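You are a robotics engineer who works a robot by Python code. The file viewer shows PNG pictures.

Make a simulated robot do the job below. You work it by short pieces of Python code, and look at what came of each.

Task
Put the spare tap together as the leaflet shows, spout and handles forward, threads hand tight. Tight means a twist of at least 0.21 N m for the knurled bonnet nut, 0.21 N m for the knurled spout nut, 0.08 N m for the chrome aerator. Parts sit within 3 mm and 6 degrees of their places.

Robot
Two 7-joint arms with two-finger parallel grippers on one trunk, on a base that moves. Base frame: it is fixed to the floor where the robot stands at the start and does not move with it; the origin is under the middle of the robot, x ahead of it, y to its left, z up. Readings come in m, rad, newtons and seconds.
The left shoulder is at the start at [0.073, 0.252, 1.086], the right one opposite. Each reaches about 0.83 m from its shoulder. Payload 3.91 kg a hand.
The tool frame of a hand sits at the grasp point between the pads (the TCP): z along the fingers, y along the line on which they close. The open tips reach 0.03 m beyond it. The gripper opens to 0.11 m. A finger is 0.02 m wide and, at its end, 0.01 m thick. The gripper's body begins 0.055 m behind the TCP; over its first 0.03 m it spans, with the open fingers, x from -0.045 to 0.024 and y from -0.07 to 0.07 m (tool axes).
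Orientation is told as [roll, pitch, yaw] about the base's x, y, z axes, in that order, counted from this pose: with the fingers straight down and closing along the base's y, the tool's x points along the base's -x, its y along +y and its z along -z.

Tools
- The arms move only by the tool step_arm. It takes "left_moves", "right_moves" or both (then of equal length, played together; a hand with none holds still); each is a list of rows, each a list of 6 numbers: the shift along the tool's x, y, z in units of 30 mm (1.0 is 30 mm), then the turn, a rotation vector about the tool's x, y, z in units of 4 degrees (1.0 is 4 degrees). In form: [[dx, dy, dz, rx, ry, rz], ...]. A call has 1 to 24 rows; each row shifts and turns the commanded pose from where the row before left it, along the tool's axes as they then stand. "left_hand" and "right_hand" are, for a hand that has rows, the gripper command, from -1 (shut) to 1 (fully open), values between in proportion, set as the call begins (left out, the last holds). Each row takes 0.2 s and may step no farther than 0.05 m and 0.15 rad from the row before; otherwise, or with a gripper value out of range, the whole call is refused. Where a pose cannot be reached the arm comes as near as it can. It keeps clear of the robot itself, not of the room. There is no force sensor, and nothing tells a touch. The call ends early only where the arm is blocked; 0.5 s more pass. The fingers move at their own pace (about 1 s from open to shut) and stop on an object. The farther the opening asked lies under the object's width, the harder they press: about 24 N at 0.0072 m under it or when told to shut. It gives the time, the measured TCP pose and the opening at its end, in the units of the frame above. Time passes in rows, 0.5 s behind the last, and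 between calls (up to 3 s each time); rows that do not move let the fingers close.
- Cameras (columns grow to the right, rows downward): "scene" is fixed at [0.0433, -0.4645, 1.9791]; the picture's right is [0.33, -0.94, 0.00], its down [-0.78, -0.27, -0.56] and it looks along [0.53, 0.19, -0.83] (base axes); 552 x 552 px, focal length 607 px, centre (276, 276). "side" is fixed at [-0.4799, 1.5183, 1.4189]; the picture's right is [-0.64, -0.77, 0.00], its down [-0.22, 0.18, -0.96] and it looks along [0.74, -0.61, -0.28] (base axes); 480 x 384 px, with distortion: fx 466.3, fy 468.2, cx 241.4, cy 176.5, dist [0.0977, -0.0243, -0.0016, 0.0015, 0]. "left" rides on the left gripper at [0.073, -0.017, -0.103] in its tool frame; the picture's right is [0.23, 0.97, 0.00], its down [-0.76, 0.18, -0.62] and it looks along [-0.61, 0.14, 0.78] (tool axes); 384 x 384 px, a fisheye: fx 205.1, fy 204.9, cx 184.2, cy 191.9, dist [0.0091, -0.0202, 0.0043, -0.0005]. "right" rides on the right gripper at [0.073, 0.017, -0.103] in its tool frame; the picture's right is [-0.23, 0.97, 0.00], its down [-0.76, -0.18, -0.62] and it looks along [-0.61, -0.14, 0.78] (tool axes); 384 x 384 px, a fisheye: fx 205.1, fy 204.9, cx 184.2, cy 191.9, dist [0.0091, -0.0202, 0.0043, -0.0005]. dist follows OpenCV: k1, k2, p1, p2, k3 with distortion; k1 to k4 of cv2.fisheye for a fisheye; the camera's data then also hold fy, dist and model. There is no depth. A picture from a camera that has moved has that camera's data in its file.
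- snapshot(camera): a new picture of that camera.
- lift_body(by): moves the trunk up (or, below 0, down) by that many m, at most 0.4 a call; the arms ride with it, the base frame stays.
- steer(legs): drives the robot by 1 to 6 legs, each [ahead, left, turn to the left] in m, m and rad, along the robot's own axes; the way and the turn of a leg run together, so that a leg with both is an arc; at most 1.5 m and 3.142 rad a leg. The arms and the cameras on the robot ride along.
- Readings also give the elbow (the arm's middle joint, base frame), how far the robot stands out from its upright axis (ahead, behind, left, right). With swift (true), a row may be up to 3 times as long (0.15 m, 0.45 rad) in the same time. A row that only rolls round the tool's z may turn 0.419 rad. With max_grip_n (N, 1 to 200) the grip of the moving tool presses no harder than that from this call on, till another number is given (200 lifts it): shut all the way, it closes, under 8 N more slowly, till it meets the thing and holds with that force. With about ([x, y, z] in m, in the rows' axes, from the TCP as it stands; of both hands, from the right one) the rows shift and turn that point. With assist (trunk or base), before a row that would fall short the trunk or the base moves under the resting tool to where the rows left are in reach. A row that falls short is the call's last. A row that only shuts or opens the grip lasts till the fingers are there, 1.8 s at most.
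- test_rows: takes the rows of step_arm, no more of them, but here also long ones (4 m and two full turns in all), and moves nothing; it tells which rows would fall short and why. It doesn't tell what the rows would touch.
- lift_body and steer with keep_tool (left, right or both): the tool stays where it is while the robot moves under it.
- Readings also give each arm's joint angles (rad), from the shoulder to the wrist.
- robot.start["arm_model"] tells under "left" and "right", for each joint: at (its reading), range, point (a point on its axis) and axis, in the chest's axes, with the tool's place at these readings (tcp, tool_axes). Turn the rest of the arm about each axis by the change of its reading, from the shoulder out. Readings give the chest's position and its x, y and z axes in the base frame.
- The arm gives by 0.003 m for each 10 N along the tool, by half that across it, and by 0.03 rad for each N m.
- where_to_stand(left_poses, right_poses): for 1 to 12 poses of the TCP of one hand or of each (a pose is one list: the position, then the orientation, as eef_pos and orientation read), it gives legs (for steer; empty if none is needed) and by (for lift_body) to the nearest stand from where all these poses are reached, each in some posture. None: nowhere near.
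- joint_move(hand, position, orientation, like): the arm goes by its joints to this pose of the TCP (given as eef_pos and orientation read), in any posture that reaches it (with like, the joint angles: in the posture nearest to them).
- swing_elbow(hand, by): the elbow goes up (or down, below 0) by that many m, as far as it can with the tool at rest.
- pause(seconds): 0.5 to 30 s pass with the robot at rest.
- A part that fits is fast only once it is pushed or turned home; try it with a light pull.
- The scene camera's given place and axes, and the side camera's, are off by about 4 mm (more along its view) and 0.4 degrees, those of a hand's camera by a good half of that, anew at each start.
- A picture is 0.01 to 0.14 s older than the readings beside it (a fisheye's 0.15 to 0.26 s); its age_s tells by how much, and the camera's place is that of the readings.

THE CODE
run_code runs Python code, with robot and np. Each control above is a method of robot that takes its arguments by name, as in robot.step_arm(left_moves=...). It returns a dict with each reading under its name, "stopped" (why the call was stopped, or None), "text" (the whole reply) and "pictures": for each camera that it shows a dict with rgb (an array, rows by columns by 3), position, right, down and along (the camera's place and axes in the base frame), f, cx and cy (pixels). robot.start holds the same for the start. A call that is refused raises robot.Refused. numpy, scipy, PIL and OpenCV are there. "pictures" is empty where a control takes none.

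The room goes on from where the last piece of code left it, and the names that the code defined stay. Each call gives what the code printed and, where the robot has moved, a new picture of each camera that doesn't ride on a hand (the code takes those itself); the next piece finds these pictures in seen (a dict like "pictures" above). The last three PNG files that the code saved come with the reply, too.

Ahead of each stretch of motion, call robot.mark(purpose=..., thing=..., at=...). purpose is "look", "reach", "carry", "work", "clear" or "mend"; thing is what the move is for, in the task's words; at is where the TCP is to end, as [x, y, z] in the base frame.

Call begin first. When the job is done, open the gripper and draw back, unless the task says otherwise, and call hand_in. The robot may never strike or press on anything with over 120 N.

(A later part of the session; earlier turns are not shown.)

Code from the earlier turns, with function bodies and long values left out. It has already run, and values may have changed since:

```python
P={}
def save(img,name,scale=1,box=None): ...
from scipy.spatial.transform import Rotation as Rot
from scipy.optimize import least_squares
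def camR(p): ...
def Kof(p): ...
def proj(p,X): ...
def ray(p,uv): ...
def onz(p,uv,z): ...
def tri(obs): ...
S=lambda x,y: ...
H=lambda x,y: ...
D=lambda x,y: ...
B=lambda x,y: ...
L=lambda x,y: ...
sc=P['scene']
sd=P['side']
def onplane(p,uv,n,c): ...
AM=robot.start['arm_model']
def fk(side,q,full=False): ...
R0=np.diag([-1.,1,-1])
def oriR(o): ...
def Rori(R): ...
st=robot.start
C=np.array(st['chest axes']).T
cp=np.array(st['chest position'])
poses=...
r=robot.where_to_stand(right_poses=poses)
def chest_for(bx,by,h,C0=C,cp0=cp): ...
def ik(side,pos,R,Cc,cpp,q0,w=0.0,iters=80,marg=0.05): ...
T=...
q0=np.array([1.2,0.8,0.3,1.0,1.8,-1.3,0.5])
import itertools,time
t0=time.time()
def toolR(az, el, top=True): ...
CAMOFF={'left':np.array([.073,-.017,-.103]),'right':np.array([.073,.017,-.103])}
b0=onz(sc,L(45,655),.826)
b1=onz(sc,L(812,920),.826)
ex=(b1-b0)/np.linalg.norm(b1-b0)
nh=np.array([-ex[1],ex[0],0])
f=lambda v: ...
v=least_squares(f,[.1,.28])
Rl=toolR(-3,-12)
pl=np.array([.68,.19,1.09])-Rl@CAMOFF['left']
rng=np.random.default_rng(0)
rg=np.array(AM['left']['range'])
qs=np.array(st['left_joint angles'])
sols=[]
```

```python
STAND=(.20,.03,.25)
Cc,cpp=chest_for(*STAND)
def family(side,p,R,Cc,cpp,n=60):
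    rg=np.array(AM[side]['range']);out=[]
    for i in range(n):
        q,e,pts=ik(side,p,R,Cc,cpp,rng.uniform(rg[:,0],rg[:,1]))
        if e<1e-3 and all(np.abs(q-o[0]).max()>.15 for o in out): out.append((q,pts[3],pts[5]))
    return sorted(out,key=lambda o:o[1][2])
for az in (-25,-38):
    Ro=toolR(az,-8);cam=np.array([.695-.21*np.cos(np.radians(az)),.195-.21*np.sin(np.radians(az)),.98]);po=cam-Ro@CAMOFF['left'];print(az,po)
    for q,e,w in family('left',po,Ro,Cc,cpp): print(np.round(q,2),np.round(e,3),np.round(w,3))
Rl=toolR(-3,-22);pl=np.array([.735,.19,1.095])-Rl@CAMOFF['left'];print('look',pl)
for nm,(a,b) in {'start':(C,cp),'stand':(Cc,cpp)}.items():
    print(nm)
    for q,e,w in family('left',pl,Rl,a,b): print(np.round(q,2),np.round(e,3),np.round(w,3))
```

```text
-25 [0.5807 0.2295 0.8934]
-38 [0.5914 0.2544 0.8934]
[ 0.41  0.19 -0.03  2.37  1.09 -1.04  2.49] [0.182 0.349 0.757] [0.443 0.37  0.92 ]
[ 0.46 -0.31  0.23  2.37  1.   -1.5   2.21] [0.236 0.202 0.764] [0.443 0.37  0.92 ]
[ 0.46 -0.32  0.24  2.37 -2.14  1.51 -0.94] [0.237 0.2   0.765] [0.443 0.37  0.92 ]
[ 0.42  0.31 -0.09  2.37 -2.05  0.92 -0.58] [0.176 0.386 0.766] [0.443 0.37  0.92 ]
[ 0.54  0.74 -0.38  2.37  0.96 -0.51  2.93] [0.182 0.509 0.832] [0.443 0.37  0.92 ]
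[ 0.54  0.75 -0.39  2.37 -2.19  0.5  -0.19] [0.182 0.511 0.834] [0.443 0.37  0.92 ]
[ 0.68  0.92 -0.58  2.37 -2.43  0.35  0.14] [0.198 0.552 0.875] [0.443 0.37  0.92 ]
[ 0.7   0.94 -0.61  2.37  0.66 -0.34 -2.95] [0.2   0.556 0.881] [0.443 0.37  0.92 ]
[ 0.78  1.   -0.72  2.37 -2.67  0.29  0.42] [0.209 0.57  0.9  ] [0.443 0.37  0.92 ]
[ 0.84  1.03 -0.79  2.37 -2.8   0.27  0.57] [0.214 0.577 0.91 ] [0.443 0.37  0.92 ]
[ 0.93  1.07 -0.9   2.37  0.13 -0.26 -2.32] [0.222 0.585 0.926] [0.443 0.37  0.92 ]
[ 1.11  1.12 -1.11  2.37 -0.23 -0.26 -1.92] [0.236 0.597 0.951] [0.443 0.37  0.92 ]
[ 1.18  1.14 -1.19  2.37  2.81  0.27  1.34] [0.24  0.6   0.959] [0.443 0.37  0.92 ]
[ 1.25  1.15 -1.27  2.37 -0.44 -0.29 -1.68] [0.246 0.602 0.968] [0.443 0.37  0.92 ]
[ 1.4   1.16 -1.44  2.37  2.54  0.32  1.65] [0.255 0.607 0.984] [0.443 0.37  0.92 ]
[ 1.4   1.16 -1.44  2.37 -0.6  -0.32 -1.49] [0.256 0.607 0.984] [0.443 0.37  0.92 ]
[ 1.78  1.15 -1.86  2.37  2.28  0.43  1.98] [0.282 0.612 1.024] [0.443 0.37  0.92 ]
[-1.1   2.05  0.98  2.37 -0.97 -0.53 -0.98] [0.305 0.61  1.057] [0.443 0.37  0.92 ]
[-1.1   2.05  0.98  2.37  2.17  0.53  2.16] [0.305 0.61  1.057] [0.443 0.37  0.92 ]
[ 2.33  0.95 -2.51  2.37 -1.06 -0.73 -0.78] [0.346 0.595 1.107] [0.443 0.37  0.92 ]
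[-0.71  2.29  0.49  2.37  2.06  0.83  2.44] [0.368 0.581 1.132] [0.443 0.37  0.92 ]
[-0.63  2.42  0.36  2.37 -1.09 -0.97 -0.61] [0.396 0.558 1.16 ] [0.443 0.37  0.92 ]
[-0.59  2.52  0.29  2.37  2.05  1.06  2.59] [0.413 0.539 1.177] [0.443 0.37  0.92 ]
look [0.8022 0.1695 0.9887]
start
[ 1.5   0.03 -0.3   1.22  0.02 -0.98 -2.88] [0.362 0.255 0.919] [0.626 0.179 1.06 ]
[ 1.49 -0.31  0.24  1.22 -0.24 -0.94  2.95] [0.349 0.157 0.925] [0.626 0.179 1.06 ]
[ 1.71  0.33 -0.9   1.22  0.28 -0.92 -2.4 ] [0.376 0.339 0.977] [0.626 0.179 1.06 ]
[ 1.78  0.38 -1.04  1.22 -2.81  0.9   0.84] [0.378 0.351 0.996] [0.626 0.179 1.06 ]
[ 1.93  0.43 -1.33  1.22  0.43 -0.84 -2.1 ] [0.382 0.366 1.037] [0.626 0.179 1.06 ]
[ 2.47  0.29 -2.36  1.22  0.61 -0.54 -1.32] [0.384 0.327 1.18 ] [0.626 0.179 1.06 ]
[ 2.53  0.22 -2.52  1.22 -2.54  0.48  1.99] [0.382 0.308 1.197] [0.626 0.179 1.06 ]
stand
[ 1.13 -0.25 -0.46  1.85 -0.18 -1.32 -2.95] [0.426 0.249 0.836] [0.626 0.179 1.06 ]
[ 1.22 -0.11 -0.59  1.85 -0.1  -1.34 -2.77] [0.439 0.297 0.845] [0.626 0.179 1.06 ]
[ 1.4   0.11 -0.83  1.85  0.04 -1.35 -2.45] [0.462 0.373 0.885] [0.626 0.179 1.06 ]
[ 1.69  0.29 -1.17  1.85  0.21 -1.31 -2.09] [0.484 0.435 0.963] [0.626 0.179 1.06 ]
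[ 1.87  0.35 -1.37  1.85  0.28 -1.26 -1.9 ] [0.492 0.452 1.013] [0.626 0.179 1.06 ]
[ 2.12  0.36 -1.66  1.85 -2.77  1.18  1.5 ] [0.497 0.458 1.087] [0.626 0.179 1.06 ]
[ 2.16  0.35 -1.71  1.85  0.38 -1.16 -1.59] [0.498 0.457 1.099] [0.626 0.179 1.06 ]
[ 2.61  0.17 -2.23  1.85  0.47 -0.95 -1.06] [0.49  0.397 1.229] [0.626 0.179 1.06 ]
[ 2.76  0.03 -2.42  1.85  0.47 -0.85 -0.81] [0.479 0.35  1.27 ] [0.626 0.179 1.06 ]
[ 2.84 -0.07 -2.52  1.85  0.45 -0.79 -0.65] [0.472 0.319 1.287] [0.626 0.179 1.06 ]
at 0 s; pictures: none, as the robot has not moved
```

```python
STAND=(.15,-.02,.5)
Cc,cpp=chest_for(*STAND)
for k,v in T.items():
    q,e,pts=ik('right',v,oriR([0,0,0.0]),Cc,cpp,q0);print(k,round(e*1000),np.round(q,2),np.round(pts[3],3),round(np.linalg.norm(pts[5]-pts[1]),3))
az=-25;Ro=toolR(az,-8);cam=np.array([.695-.21*np.cos(np.radians(az)),.195-.21*np.sin(np.radians(az)),.98]);po=cam-Ro@CAMOFF['left'];print(az,po)
for q,e,w in family('left',po,Ro,Cc,cpp)[:10]: print(np.round(q,2),np.round(e,3),np.round(w,3))
Rl=toolR(-18,-22);pl=np.array([.725,.215,1.095])-Rl@CAMOFF['left'];print('look',pl)
fam=family('left',pl,Rl,C,cp)
for q,e,w in fam: print(np.round(q,2),np.round(e,3),np.round(w,3))
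ql,e,_=ik('left',pl,Rl,C,cp,[1.45,-.15,.15,1.2,.2,-.95,2.75]);print(ql,e)
for s in np.linspace(0,1,11):
    p,R,pts,_=fk('left',qs+(ql-qs)*s,True);print(np.round(C@(p+R[:,2]*.03)+cp,3),np.round(C@pts[3]+cp,3),np.round(C@pts[5]+cp,3))
```

```text
nut2 0 [ 1.29  1.14 -0.44  1.28  1.16 -1.81  0.41] [ 0.585 -0.408  0.993] 0.549
sl2 0 [ 1.71  1.22 -0.6   0.35  0.96 -1.64 -0.45] [ 0.595 -0.413  1.057] 0.641
hot 0 [ 1.86  0.03 -0.99  1.07  1.05 -1.92  1.36] [ 0.614 -0.037  1.019] 0.582
hotup 0 [ 2.15  0.03 -1.12  0.95  1.33 -1.96  1.38] [ 0.618 -0.032  1.111] 0.597
w1 0 [-0.54  0.72  1.41  1.96  1.29 -1.86  0.03] [ 0.275 -0.515  0.971] 0.407
ring1 0 [ 0.33  1.45  0.13  2.44  1.44 -1.61  1.34] [ 0.512 -0.486  1.044] 0.278
spout 0 [ 1.05  1.37 -0.29  1.03  1.3  -1.68  0.02] [ 0.543 -0.462  1.035] 0.587
-25 [0.5807 0.2295 0.8934]
[ 0.58 -0.35 -0.07  2.12 -2.39  1.25 -0.89] [0.186 0.155 0.775] [0.41  0.309 0.92 ]
[ 0.58 -0.35 -0.07  2.12  0.75 -1.26  2.25] [0.186 0.154 0.775] [0.41  0.309 0.92 ]
[ 0.81  0.35 -0.57  2.12  0.74 -0.69  2.95] [0.14  0.376 0.785] [0.41  0.309 0.92 ]
[ 0.89  0.46 -0.69  2.12 -2.48  0.6  -0.01] [0.142 0.412 0.806] [0.41  0.309 0.92 ]
[ 0.98  0.54 -0.81  2.12 -2.58  0.53  0.18] [0.147 0.44  0.826] [0.41  0.309 0.92 ]
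[ 0.99  0.55 -0.81  2.12  0.55 -0.52 -2.95] [0.147 0.442 0.828] [0.41  0.309 0.92 ]
[ 1.15  0.65 -1.01  2.12 -2.81  0.45  0.54] [0.158 0.478 0.865] [0.41  0.309 0.92 ]
[ 1.66  0.76 -1.62  2.12  2.74  0.46  1.57] [0.201 0.53  0.971] [0.41  0.309 0.92 ]
[ 1.88  0.73 -1.87  2.12  2.55  0.54  1.88] [0.223 0.535 1.016] [0.41  0.309 0.92 ]
[ 1.94  0.71 -1.94  2.12 -0.63 -0.58 -1.18] [0.231 0.535 1.03 ] [0.41  0.309 0.92 ]
look [0.7846 0.1778 0.9887]
[ 1.44  0.02 -0.09  1.3   0.33 -1.03  2.94] [0.352 0.255 0.903] [0.617 0.232 1.06 ]
[ 1.44  0.03 -0.1   1.3  -2.8   1.03 -0.19] [0.352 0.259 0.903] [0.617 0.232 1.06 ]
[ 1.49 -0.31  0.39  1.3   0.07 -1.11  2.54] [0.35  0.162 0.923] [0.617 0.232 1.06 ]
[ 1.52  0.27 -0.47  1.3  -2.63  0.92  0.11] [0.356 0.329 0.926] [0.617 0.232 1.06 ]
[ 1.55  0.33 -0.57  1.3   0.55 -0.88 -2.95] [0.357 0.344 0.937] [0.617 0.232 1.06 ]
[ 1.59  0.38 -0.68  1.3  -2.56  0.84  0.27] [0.358 0.358 0.949] [0.617 0.232 1.06 ]
[ 1.65  0.44 -0.8   1.3   0.62 -0.8  -2.78] [0.36  0.374 0.965] [0.617 0.232 1.06 ]
[ 1.7   0.48 -0.92  1.3  -2.49  0.75  0.44] [0.361 0.385 0.981] [0.617 0.232 1.06 ]
[ 1.82  0.54 -1.16  1.3  -2.44  0.67  0.6 ] [0.363 0.401 1.013] [0.617 0.232 1.06 ]
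[ 1.89  0.56 -1.27  1.3   0.71 -0.63 -2.46] [0.364 0.406 1.029] [0.617 0.232 1.06 ]
[ 2.09  0.58 -1.61  1.3   0.73 -0.51 -2.21] [0.366 0.411 1.077] [0.617 0.232 1.06 ]
[ 2.15  0.58 -1.72  1.3  -2.42  0.47  1.02] [0.367 0.41  1.093] [0.617 0.232 1.06 ]
[ 2.28  0.55 -1.94  1.3  -2.47  0.4   1.24] [0.368 0.403 1.124] [0.617 0.232 1.06 ]
[ 2.35  0.52 -2.09  1.3  -2.54  0.35  1.42] [0.369 0.395 1.144] [0.617 0.232 1.06 ]
[ 2.42  0.48 -2.22  1.3   0.51 -0.31 -1.52] [0.369 0.385 1.162] [0.617 0.232 1.06 ]
[ 2.46  0.45 -2.3   1.3  -2.72  0.29  1.76] [0.369 0.378 1.173] [0.617 0.232 1.06 ]
[ 2.55  0.35 -2.51  1.3   0.1  -0.25 -0.86] [0.37  0.352 1.2  ] [0.617 0.232 1.06 ]
[ 1.4462 -0.1444  0.1383  1.3001  0.2086 -1.0807  2.7475] 1.2713663757939122e-05
[0.43  0.035 1.146] [0.372 0.303 1.224] [0.43  0.035 1.366]
[ 0.458 -0.003  1.148] [0.385 0.292 1.195] [0.44  0.039 1.364]
[ 0.49  -0.034  1.158] [0.395 0.282 1.165] [0.455 0.049 1.359]
[ 0.526 -0.055  1.171] [0.402 0.272 1.133] [0.474 0.063 1.349]
[ 0.568 -0.062  1.183] [0.406 0.262 1.101] [0.497 0.082 1.334]
[ 0.615 -0.054  1.19 ] [0.406 0.253 1.068] [0.523 0.104 1.311]
[ 0.666 -0.031  1.184] [0.402 0.244 1.034] [0.549 0.128 1.28 ]
[0.716 0.006 1.161] [0.395 0.235 1.001] [0.574 0.154 1.239]
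[0.761 0.054 1.119] [0.384 0.226 0.968] [0.595 0.181 1.188]
[0.795 0.11  1.057] [0.369 0.218 0.936] [0.611 0.207 1.128]
[0.811 0.169 0.977] [0.351 0.209 0.906] [0.617 0.232 1.06 ]
at 0 s; pictures: none, as the robot has not moved
```

```python
LOG=[]
def show(r):
    for k in ['t','stopped','left_eef_pos','left_orientation','left_width','left_joint angles','left_elbow','right_eef_pos','right_orientation','right_width','right_joint angles','right_elbow','robot x, y, heading','chest position']:
        if k in r: print(k,r[k])
robot.mark(purpose='look',thing='leaflet',at=pl.tolist())
r=robot.joint_move(hand='left',position=pl.tolist(),orientation=Rori(Rl).tolist(),like=ql.tolist())
print(r['text'])
def snap(c,n=1):
    rs=[robot.snapshot(camera=c) for _ in range(n)]
    p=dict(rs[-1]['pictures'][c]);p['rgb']=np.clip(np.mean([x['pictures'][c]['rgb'] for x in rs],0)+.5,0,255).astype(np.uint8)
    p['rd']={k:v for k,v in rs[-1].items() if k not in('pictures','text')};p['cam']=c
    LOG.append(p);p['id']=len(LOG)-1
    return p
pL=snap('left',4);print(pL['rd'])
save(pL['rgb'],'a.png',3)
```

```text
t: 7.1
left_eef_pos: [0.7837, 0.1783, 0.9873]
left_orientation: [0.004, 1.186, 2.829]
left_width: 0.1101
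left_joint angles: [1.96, 0.581, -1.408, 1.304, -2.421, 0.578, 0.782]
left_elbow: [0.3634, 0.4098, 1.0535]
right_eef_pos: [0.3144, -0.298, 1.1071]
right_orientation: [0.0, 0.0, -0.002]
right_width: 0.1102
right_joint angles: [0.562, 2.196, 0.508, 2.283, 2.368, -1.504, 0.845]
right_elbow: [0.0953, -0.5131, 1.295]
trunk travel left (down, up): [-0.35, 0.164]
robot x, y, heading: [-0.001, 0.0016, 0.003]
stands out: [0.835, 0.306, 0.483, 0.593]
chest position: [0.0554, -0.0006, 1.0987]
chest axes: [[0.8607, 0.0, -0.5091], [0.0, 1.0, 0.0], [0.5091, 0.0, 0.8607]]
{'stopped': None, 'taken': ''}
at 7 s; pictures: scene, side, a.png
```

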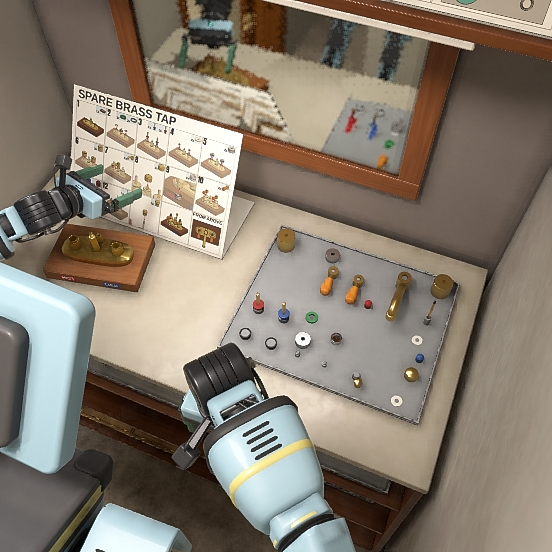

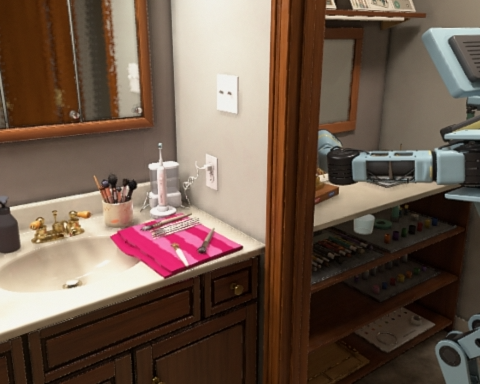

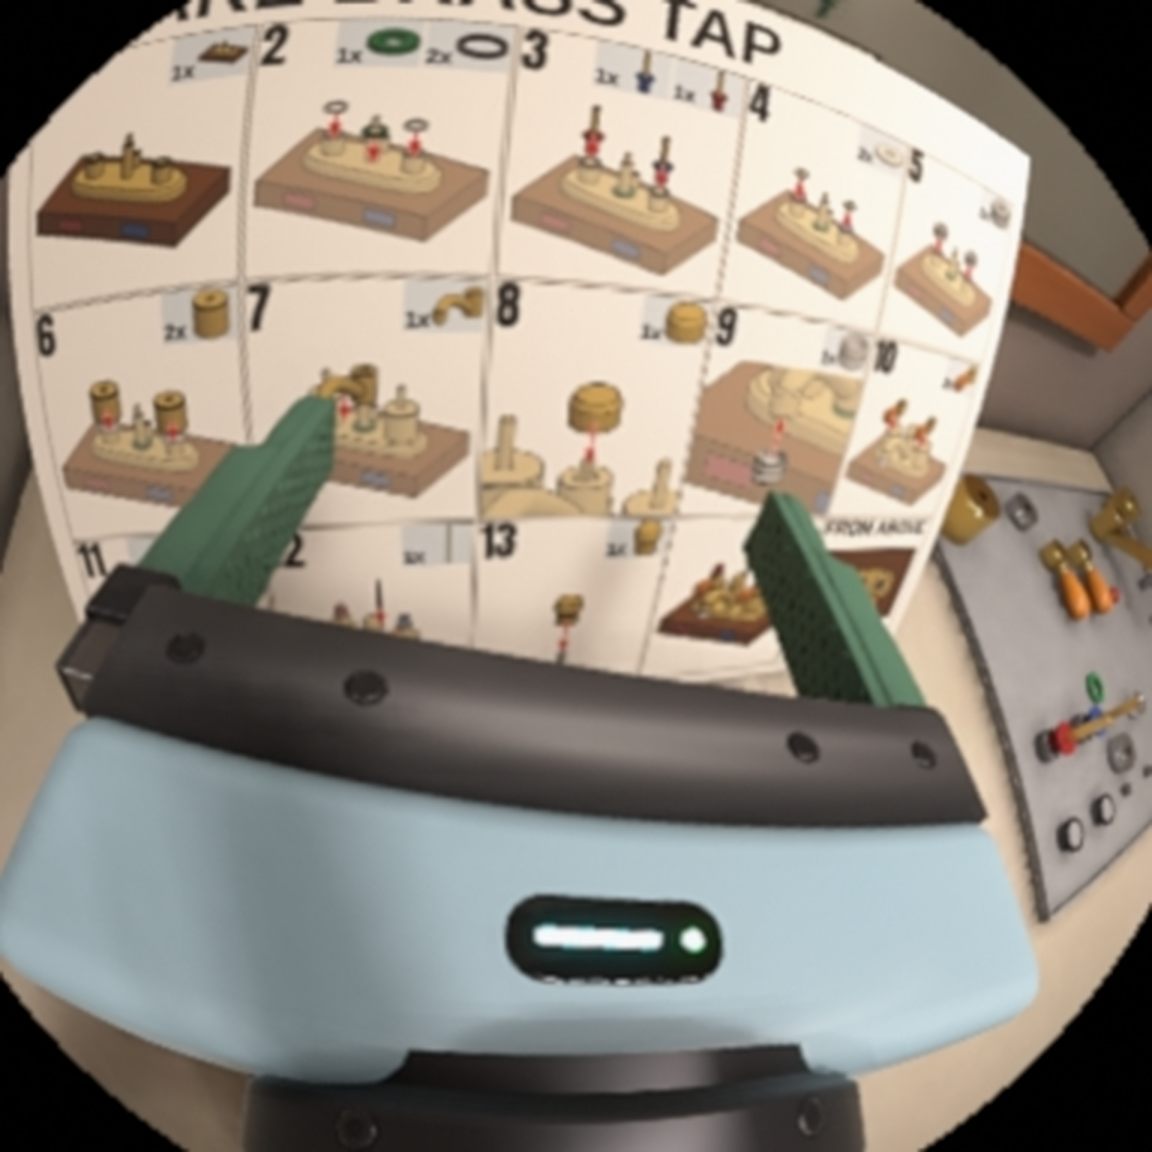

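```python
save(pL['rgb'],'a.png',8,(80,0,250,100))
save(pL['rgb'],'b.png',7,(100,90,330,225))
sc2=snap('scene',4)
save(sc2['rgb'],'c.png',9,(35,210,165,300))
```

```text
at 7 s; pictures: a.png, b.png, c.png
```

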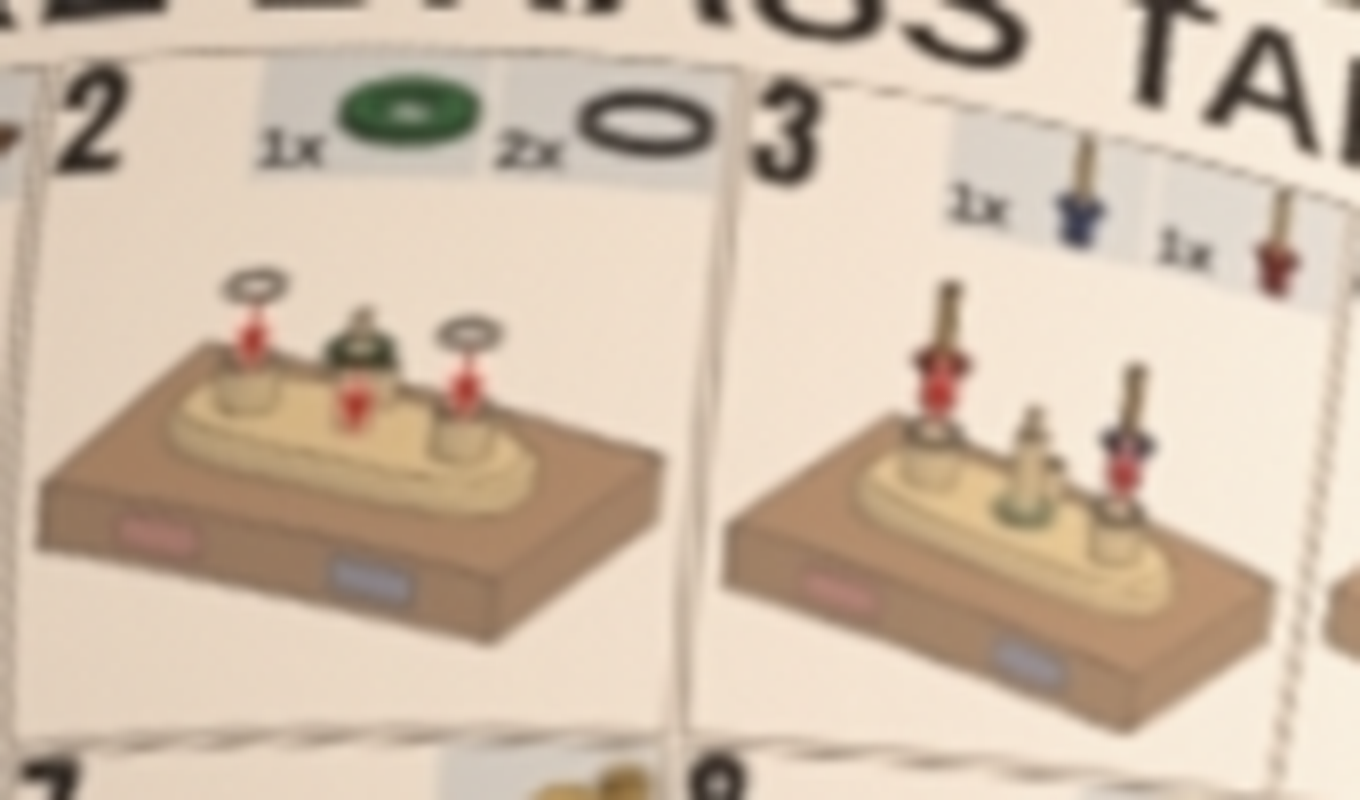

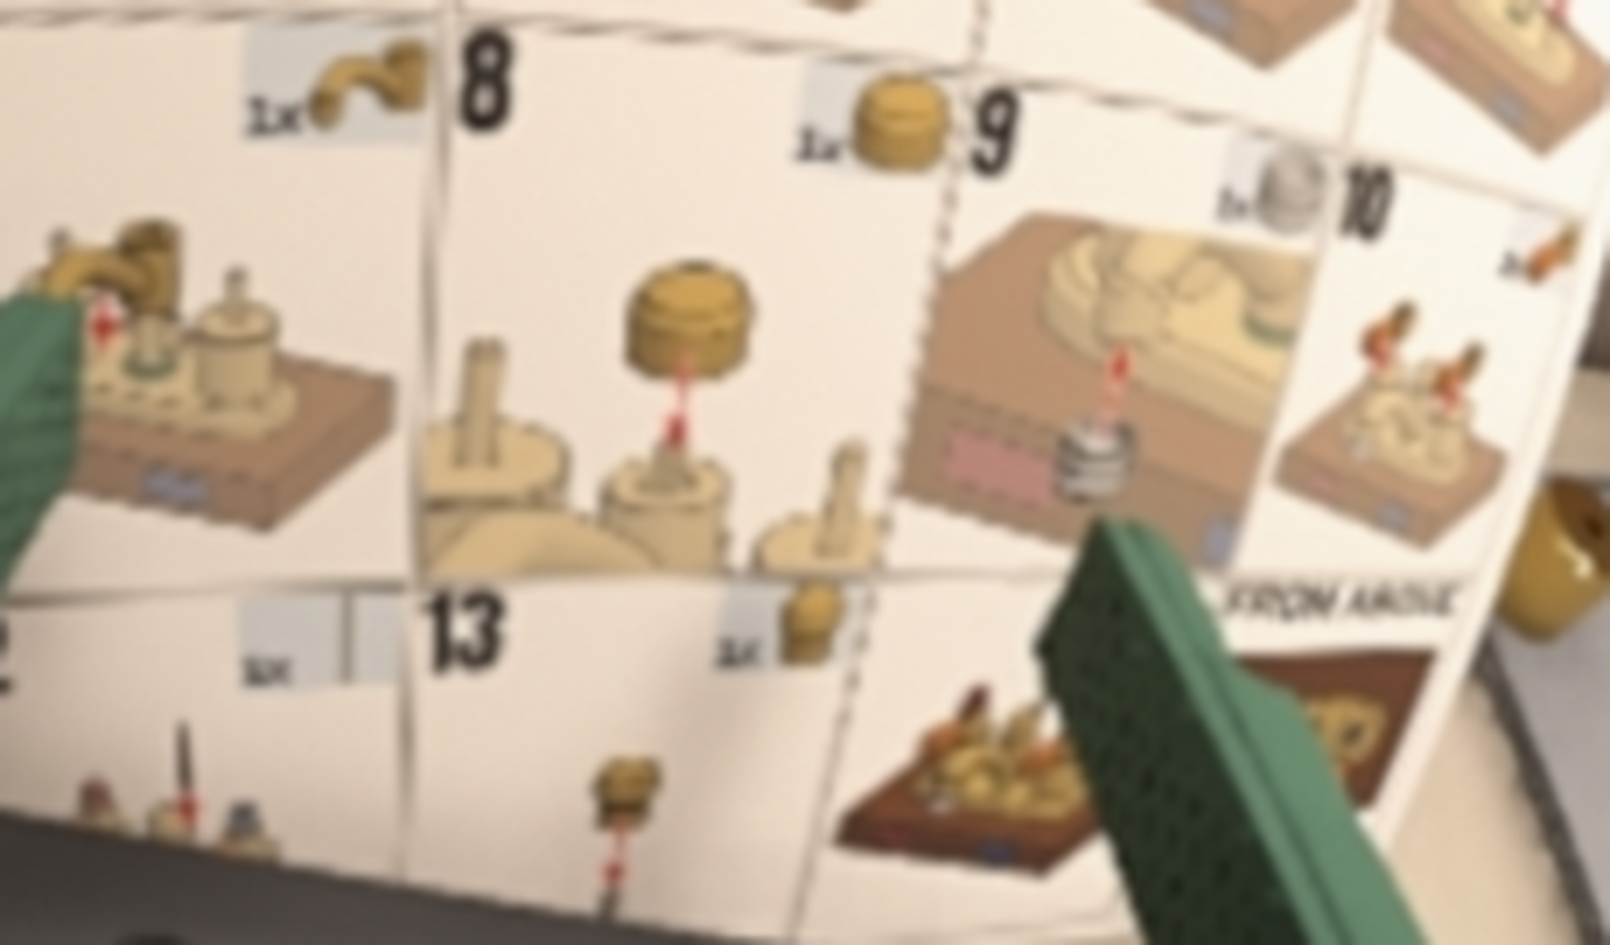

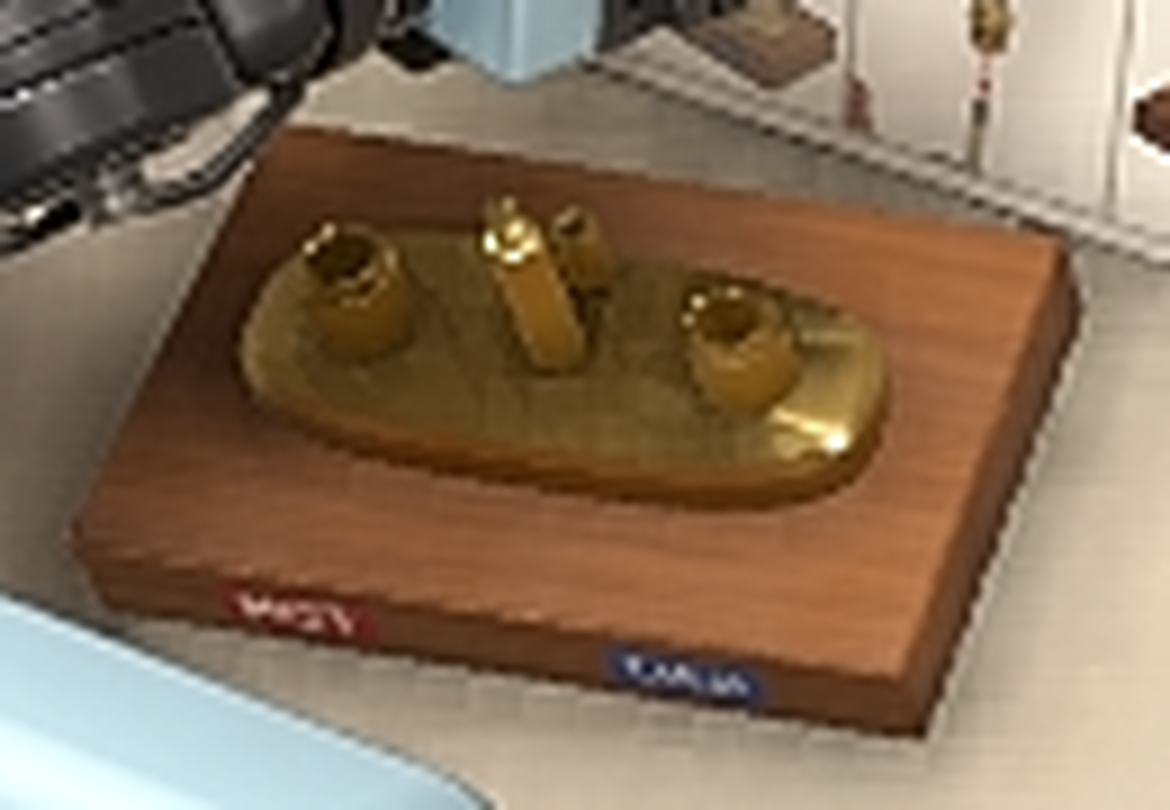

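```python
E=lambda x,y:(35+x/9,210+y/9)
cs=[onz(sc,E(*q),.851) for q in [(72,540),(905,680),(1062,238),(283,125)]]
print(np.array(cs),np.degrees(np.arctan2(*(cs[0]-cs[1])[[0,1]]*[-1,1])),np.linalg.norm(cs[0]-cs[1]),np.linalg.norm(cs[2]-cs[1]))
print([onz(sc,E(*q),z) for q,z in [((338,262),.895),((718,322),.895),((510,245),.918),((568,222),.895)]])
CMD={'left':[pl.copy(),Rl.copy()],'right':[C@fk('right',st['right_joint angles'])[0]+cp,oriR([0,0,-.001])]}
CMD['right'][0]=(CMD['right'][0]+np.array(st['right_eef_pos'])+np.array([.3136,-.2975,1.1062]))/3
from scipy.spatial.transform import Slerp
def poses_to_rows(p0,R0_,poses):
    rows=[];p,R=p0,R0_
    for pn,Rn in poses:
        rows.append(np.r_[R.T@(pn-p)/.03,Rot.from_matrix(R.T@Rn).as_rotvec()/np.radians(4)].tolist());p,R=pn,Rn
    return rows
def line(p0,Ra,p1,Rb,n=None,v=.035,w=.12,ease=True):
    p1=np.array(p1,float);rv=Rot.from_matrix(Ra.T@Rb).as_rotvec()
    if n is None: n=max(1,int(np.ceil(max(np.linalg.norm(p1-p0)/v,np.linalg.norm(rv)/w)*(1.25 if ease else 1))))
    t=np.arange(1,n+1)/n
    s=(0.5*t+0.5*(1-np.cos(np.pi*t))/2) if ease else t
    return [(p0+(p1-p0)*k,Ra@Rot.from_rotvec(rv*k).as_matrix()) for k in s]
az=-25;Ro=toolR(az,-8);cam=np.array([.69-.225*np.cos(np.radians(az)),.195-.225*np.sin(np.radians(az)),.982]);po=cam-Ro@CAMOFF['left'];print(po)
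mid=np.array([.63,.215,.975])
ps=line(pl,Rl,mid,toolR(-23,-13),ease=False,n=5)+line(mid,toolR(-23,-13),po,Ro,ease=False,n=4)
rows=poses_to_rows(pl,Rl,ps)
print(robot.test_rows(left_moves=rows)['text'])
```

```text
[[0.6062 0.2919 0.851 ]
 [0.6377 0.0753 0.851 ]
 [0.7756 0.0992 0.851 ]
 [0.7415 0.3107 0.851 ]] 8.27348175309825 0.21889379315225707 0.1399405635482489
[array([0.6801, 0.2448, 0.895 ]), array([0.6949, 0.1463, 0.895 ]), array([0.6853, 0.1926, 0.918 ]), array([0.7105, 0.1967, 0.895 ])]
[0.5621 0.2359 0.8954]
every row is in reach
at 7 s; pictures: scene, side
```

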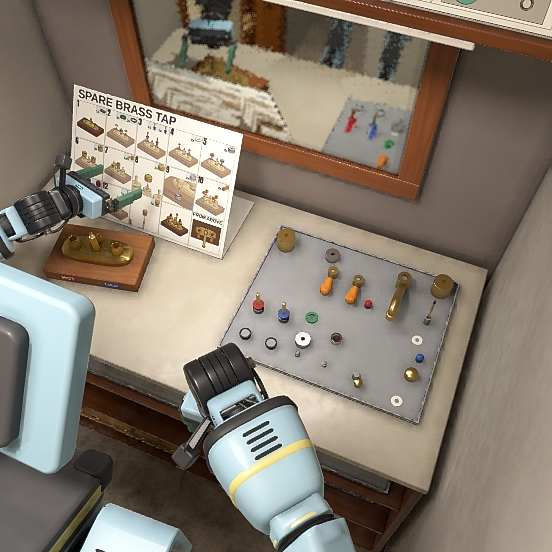

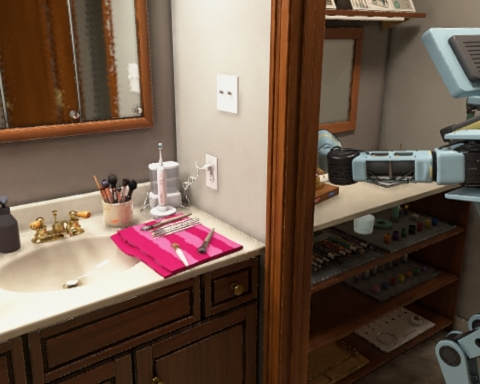

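```python
LAST={}
def run(left=None,right=None,lh=None,rh=None,quiet=False,**kw):
    a={};n=max(len(left or []),len(right or []))
    for s,ps,g in (('left',left,lh),('right',right,rh)):
        if ps:
            ps=list(ps)+[ps[-1]]*(n-len(ps))
            a[s+'_moves']=poses_to_rows(*CMD[s],ps)
            if g is not None: a[s+'_hand']=float(g)
    r=robot.step_arm(**a,**kw)
    for s,ps in (('left',left),('right',right)):
        if ps:
            CMD[s]=[np.array(ps[-1][0]),ps[-1][1]]
            if not quiet:
                dp=np.array(r[s+'_eef_pos'])-CMD[s][0];dr=Rot.from_matrix(oriR(r[s+'_orientation'])@CMD[s][1].T).as_rotvec()
                print(s,'t',r['t'],'pos',r[s+'_eef_pos'],'err mm',np.round(dp*1000,1),'rot mrad',np.round(dr*1000,0),'w',r[s+'_width'],'q',np.round(r[s+'_joint angles'],2),'elb',r[s+'_elbow'])
    if r['stopped']: print('STOPPED',r['stopped']);print(r['text'])
    LAST.update(r)
    return r
robot.mark(purpose='look',thing='tap',at=po.tolist())
r=run(left=ps,lh=-.95);print(r['text'],list(r['pictures']))
pT0=snap('left',4);save(pT0['rgb'],'a.png',3)
```

```text
left t 9.3 pos [0.5627, 0.2354, 0.8962] err mm [ 0.6 -0.5  0.8] rot mrad [ 0. -3. -4.] w 0.0035 q [ 0.74  0.84 -0.42  2.13 -2.87  0.47  0.59] elb [0.1414, 0.4932, 0.8625]
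t: 9.3
left_eef_pos: [0.5627, 0.2354, 0.8962]
left_orientation: [-0.01, 1.434, 2.691]
left_width: 0.0035
left_joint angles: [0.735, 0.84, -0.417, 2.128, -2.868, 0.466, 0.59]
left_elbow: [0.1414, 0.4932, 0.8625]
right_eef_pos: [0.3143, -0.2979, 1.1071]
right_orientation: [0.0, 0.0, -0.002]
right_width: 0.1102
right_joint angles: [0.565, 2.196, 0.511, 2.279, 2.374, -1.51, 0.843]
right_elbow: [0.0921, -0.5098, 1.2936]
left joints allow a turn about the tool's z of: [3.491, -3.491]
trunk travel left (down, up): [-0.35, 0.164]
robot x, y, heading: [-0.001, 0.0016, 0.003]
stands out: [0.596, 0.306, 0.572, 0.593]
chest position: [0.0563, 0.001, 1.0954]
chest axes: [[0.8596, 0.0, -0.511], [0.0, 1.0, 0.0], [0.511, 0.0, 0.8596]] []
at 9 s; pictures: scene, side, a.png
```

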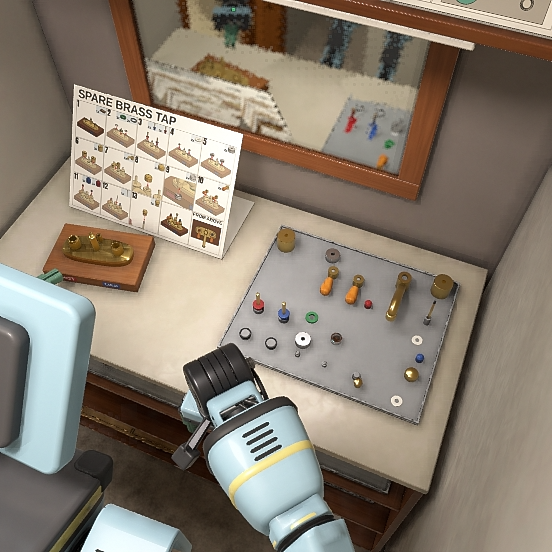

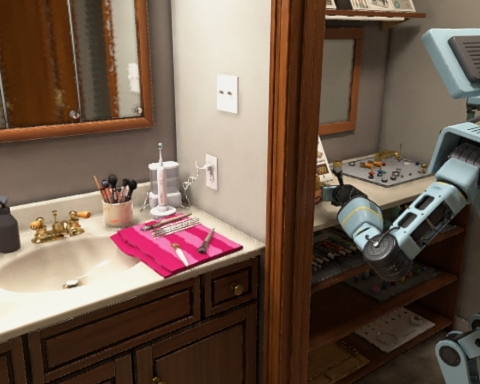

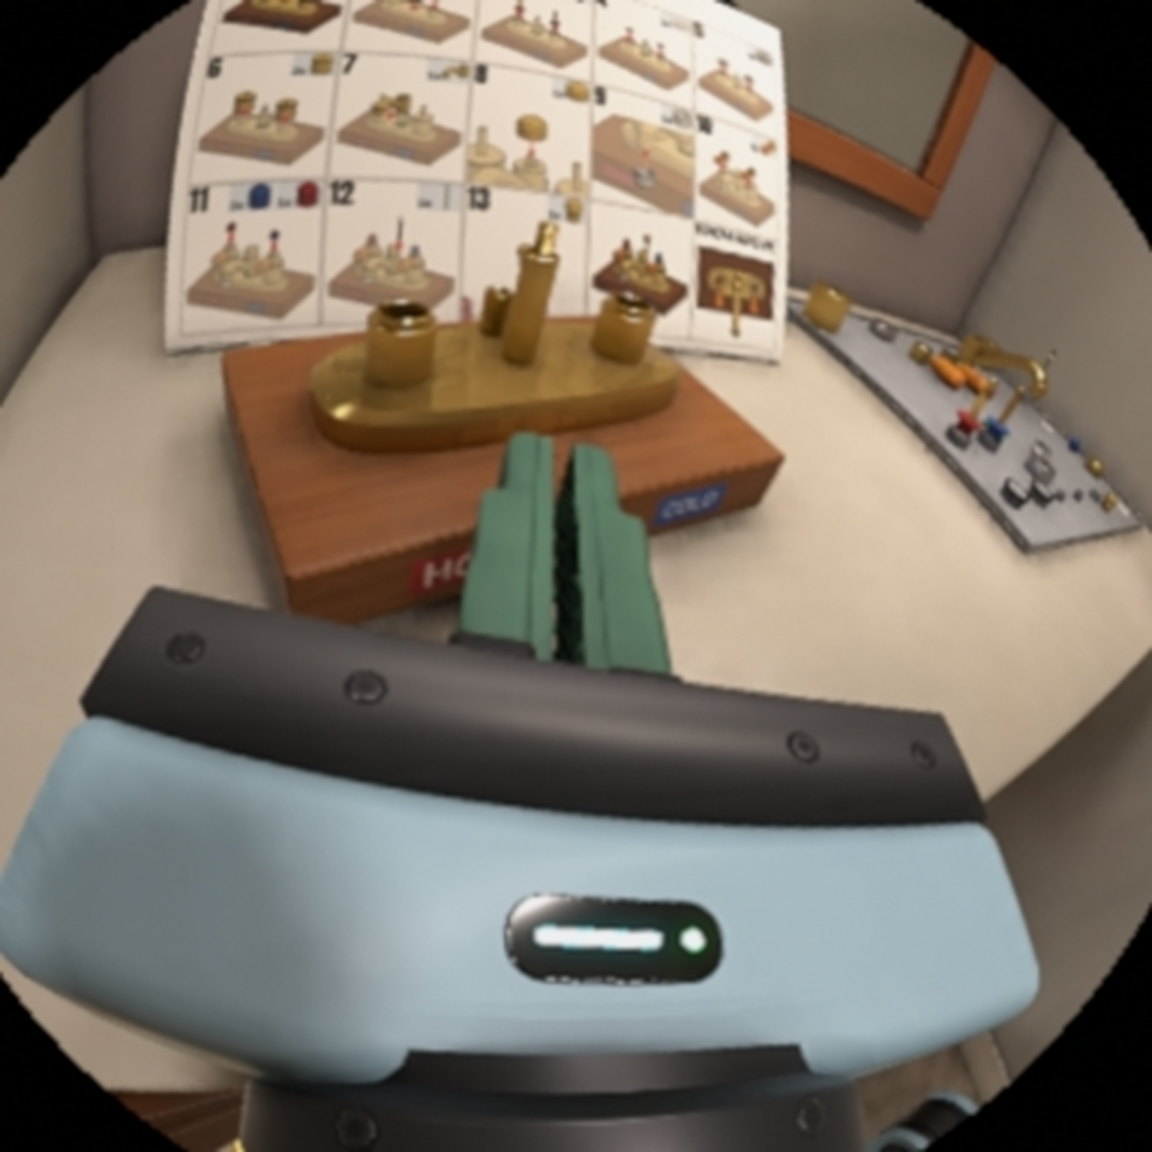

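```python
robot.mark(purpose='reach',thing='black O-ring',at=[.568,-.141,1.107])
r=robot.steer(legs=[[.140,-.068,.497]],keep_tool='left');print(r['text']);LAST.update(r)
pT1=snap('left',4);save(pT1['rgb'],'a.png',2.5)
pR1=snap('right',4);save(pR1['rgb'],'b.png',2.5)
print(pR1['position'],pT1['position'],pT0['position'])
```

```text
t: 13.7
left_eef_pos: [0.5632, 0.2349, 0.896]
left_orientation: [-0.011, 1.43, 2.698]
left_width: 0.0035
left_joint angles: [1.03, 0.689, -0.887, 2.178, -2.676, 0.452, 0.368]
left_elbow: [0.13, 0.4636, 0.8544]
right_eef_pos: [0.5689, -0.1434, 1.1055]
right_orientation: [0.001, -0.001, 0.495]
right_width: 0.1102
right_joint angles: [0.565, 2.196, 0.511, 2.279, 2.374, -1.511, 0.843]
right_elbow: [0.4789, -0.4391, 1.2914]
trunk travel left (down, up): [-0.35, 0.164]
robot x, y, heading: [0.1518, -0.0291, 0.495]
stands out: [0.517, 0.306, 0.523, 0.593]
chest position: [0.2, -0.0052, 1.0956]
chest axes: [[0.7555, 0.4096, -0.5114], [-0.4766, 0.8791, 0.0], [0.4496, 0.2437, 0.8593]]
[ 0.4959 -0.1632  1.2083] [0.4865 0.2894 0.9823] [0.4866 0.2895 0.983 ]
at 14 s; pictures: scene, side, a.png, b.png
```

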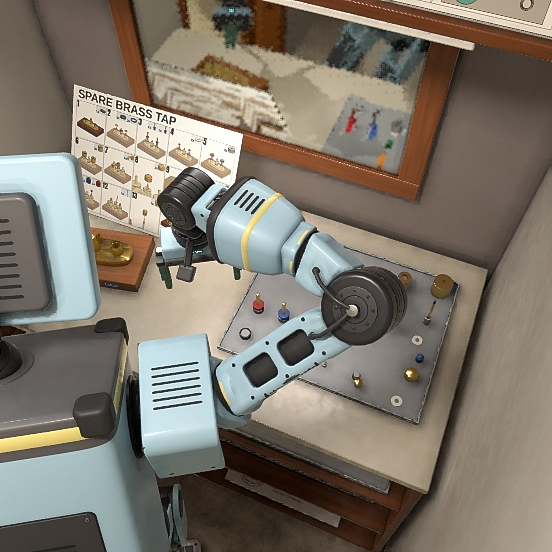

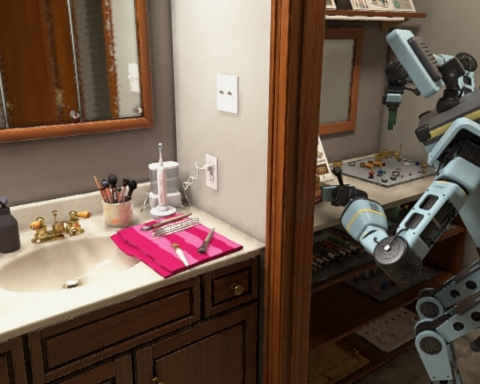

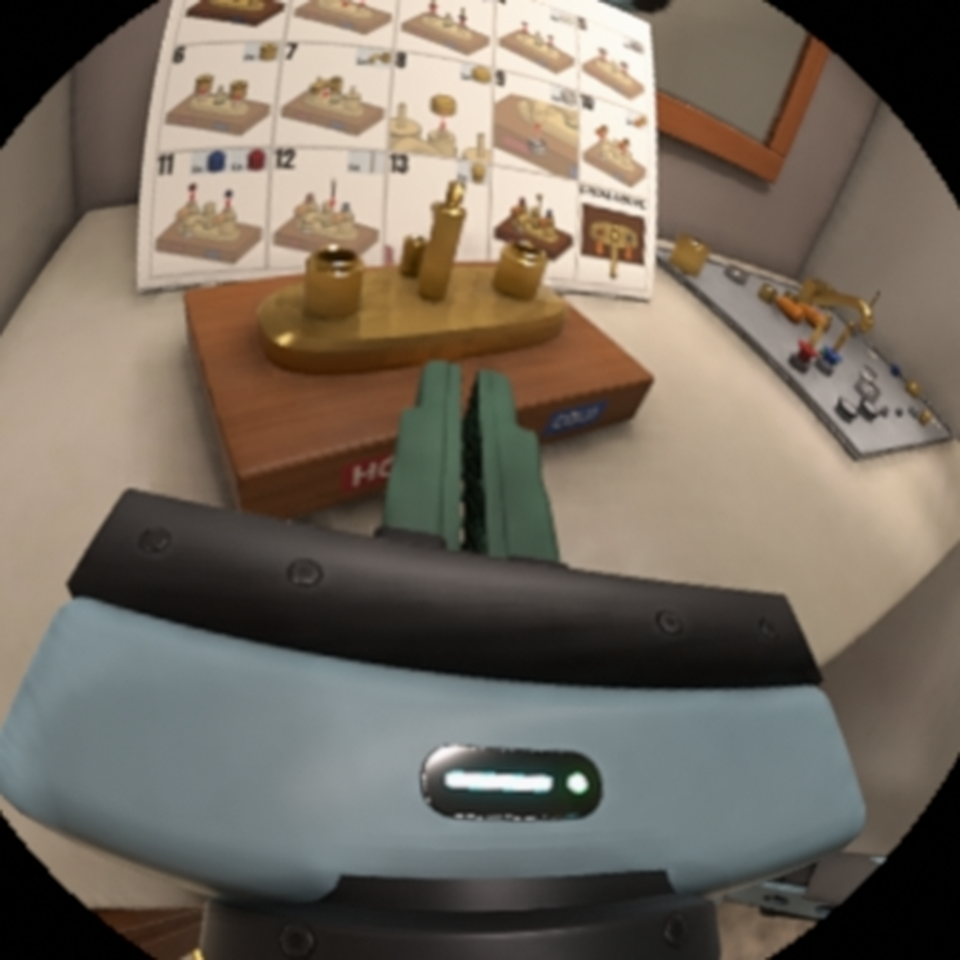

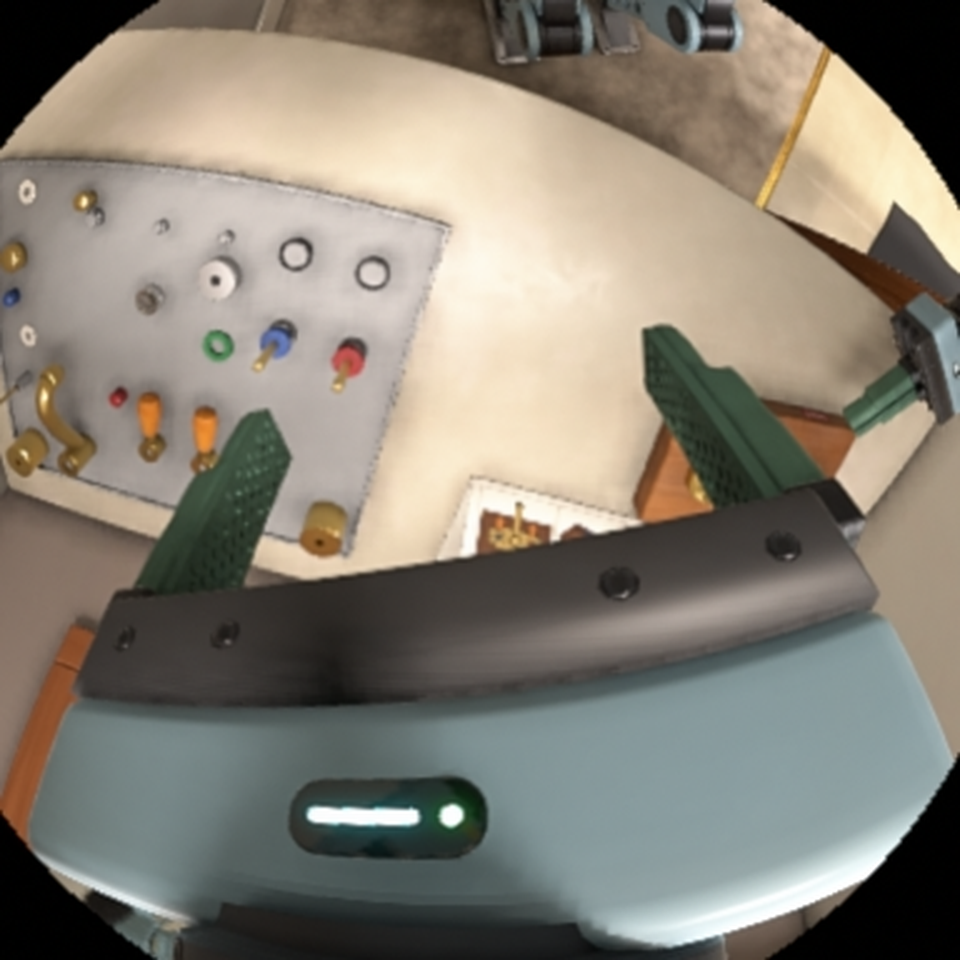

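```python
def Ry(yaw): return oriR([0,0,yaw])
G=lambda w: float(np.clip(w/.055-1,-1,1))
def est(r,s='right'):
    Cc=np.array(r['chest axes']).T;return Cc@fk(s,r[s+'_joint angles'])[0]+np.array(r['chest position'])
print(est(r),r['right_eef_pos'],pR1['position']-oriR(r['right_orientation'])@CAMOFF['right'])
CMD['right']=[np.array([.5686,-.1434,1.1055]),Ry(.495)]
Y0=.15
tgt=np.array([.700,-.3167,.935])
ps=line(*CMD['right'],tgt,Ry(Y0))
print(len(ps),robot.test_rows(right_moves=poses_to_rows(*CMD['right'],ps))['text'])
robot.mark(purpose='reach',thing='green washer',at=[.700,-.3167,.861])
r=run(right=ps,rh=G(.04))
def snapR(n=3):
    p=snap('right',n);p['cmd']=[CMD['right'][0].copy(),CMD['right'][1].copy()];p['r']={k:v for k,v in LAST.items() if k not in('pictures','text')};return p
pR2=snapR();save(pR2['rgb'],'a.png',3)
print(pR2['position']-oriR(r['right_orientation'])@CAMOFF['right'],est(r),r['text'])
```

```text
[ 0.5686 -0.1438  1.1056] [0.5689, -0.1434, 1.1055] [ 0.5683 -0.1433  1.1054]
10 every row is in reach
right t 16.2 pos [0.7, -0.3183, 0.936] err mm [ 0.  -1.6  1. ] rot mrad [ 1. -4.  1.] w 0.0394 q [ 1.08  1.9  -0.62  2.07  1.79 -1.39  0.64] elb [0.464, -0.5135, 1.1734]
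[ 0.7004 -0.318   0.9355] [ 0.6997 -0.3188  0.9381] t: 16.2
left_eef_pos: [0.563, 0.2348, 0.8962]
left_orientation: [-0.011, 1.432, 2.698]
left_width: 0.0035
left_joint angles: [1.035, 0.689, -0.885, 2.182, -2.674, 0.457, 0.37]
left_elbow: [0.1312, 0.4668, 0.8528]
right_eef_pos: [0.7, -0.3183, 0.936]
right_orientation: [0.0, -0.004, 0.151]
right_width: 0.0394
right_joint angles: [1.08, 1.902, -0.623, 2.066, 1.794, -1.388, 0.635]
right_elbow: [0.464, -0.5135, 1.1734]
right joints allow a turn about the tool's z of: [2.793, -3.665]
trunk travel left (down, up): [-0.35, 0.164]
robot x, y, heading: [0.1516, -0.0291, 0.493]
stands out: [0.517, 0.307, 0.523, 0.642]
chest position: [0.1999, -0.0054, 1.096]
chest axes: [[0.7549, 0.4088, -0.5129], [-0.4762, 0.8793, -0.0001], [0.4509, 0.2443, 0.8585]]
at 16 s; pictures: scene, side, a.png
```

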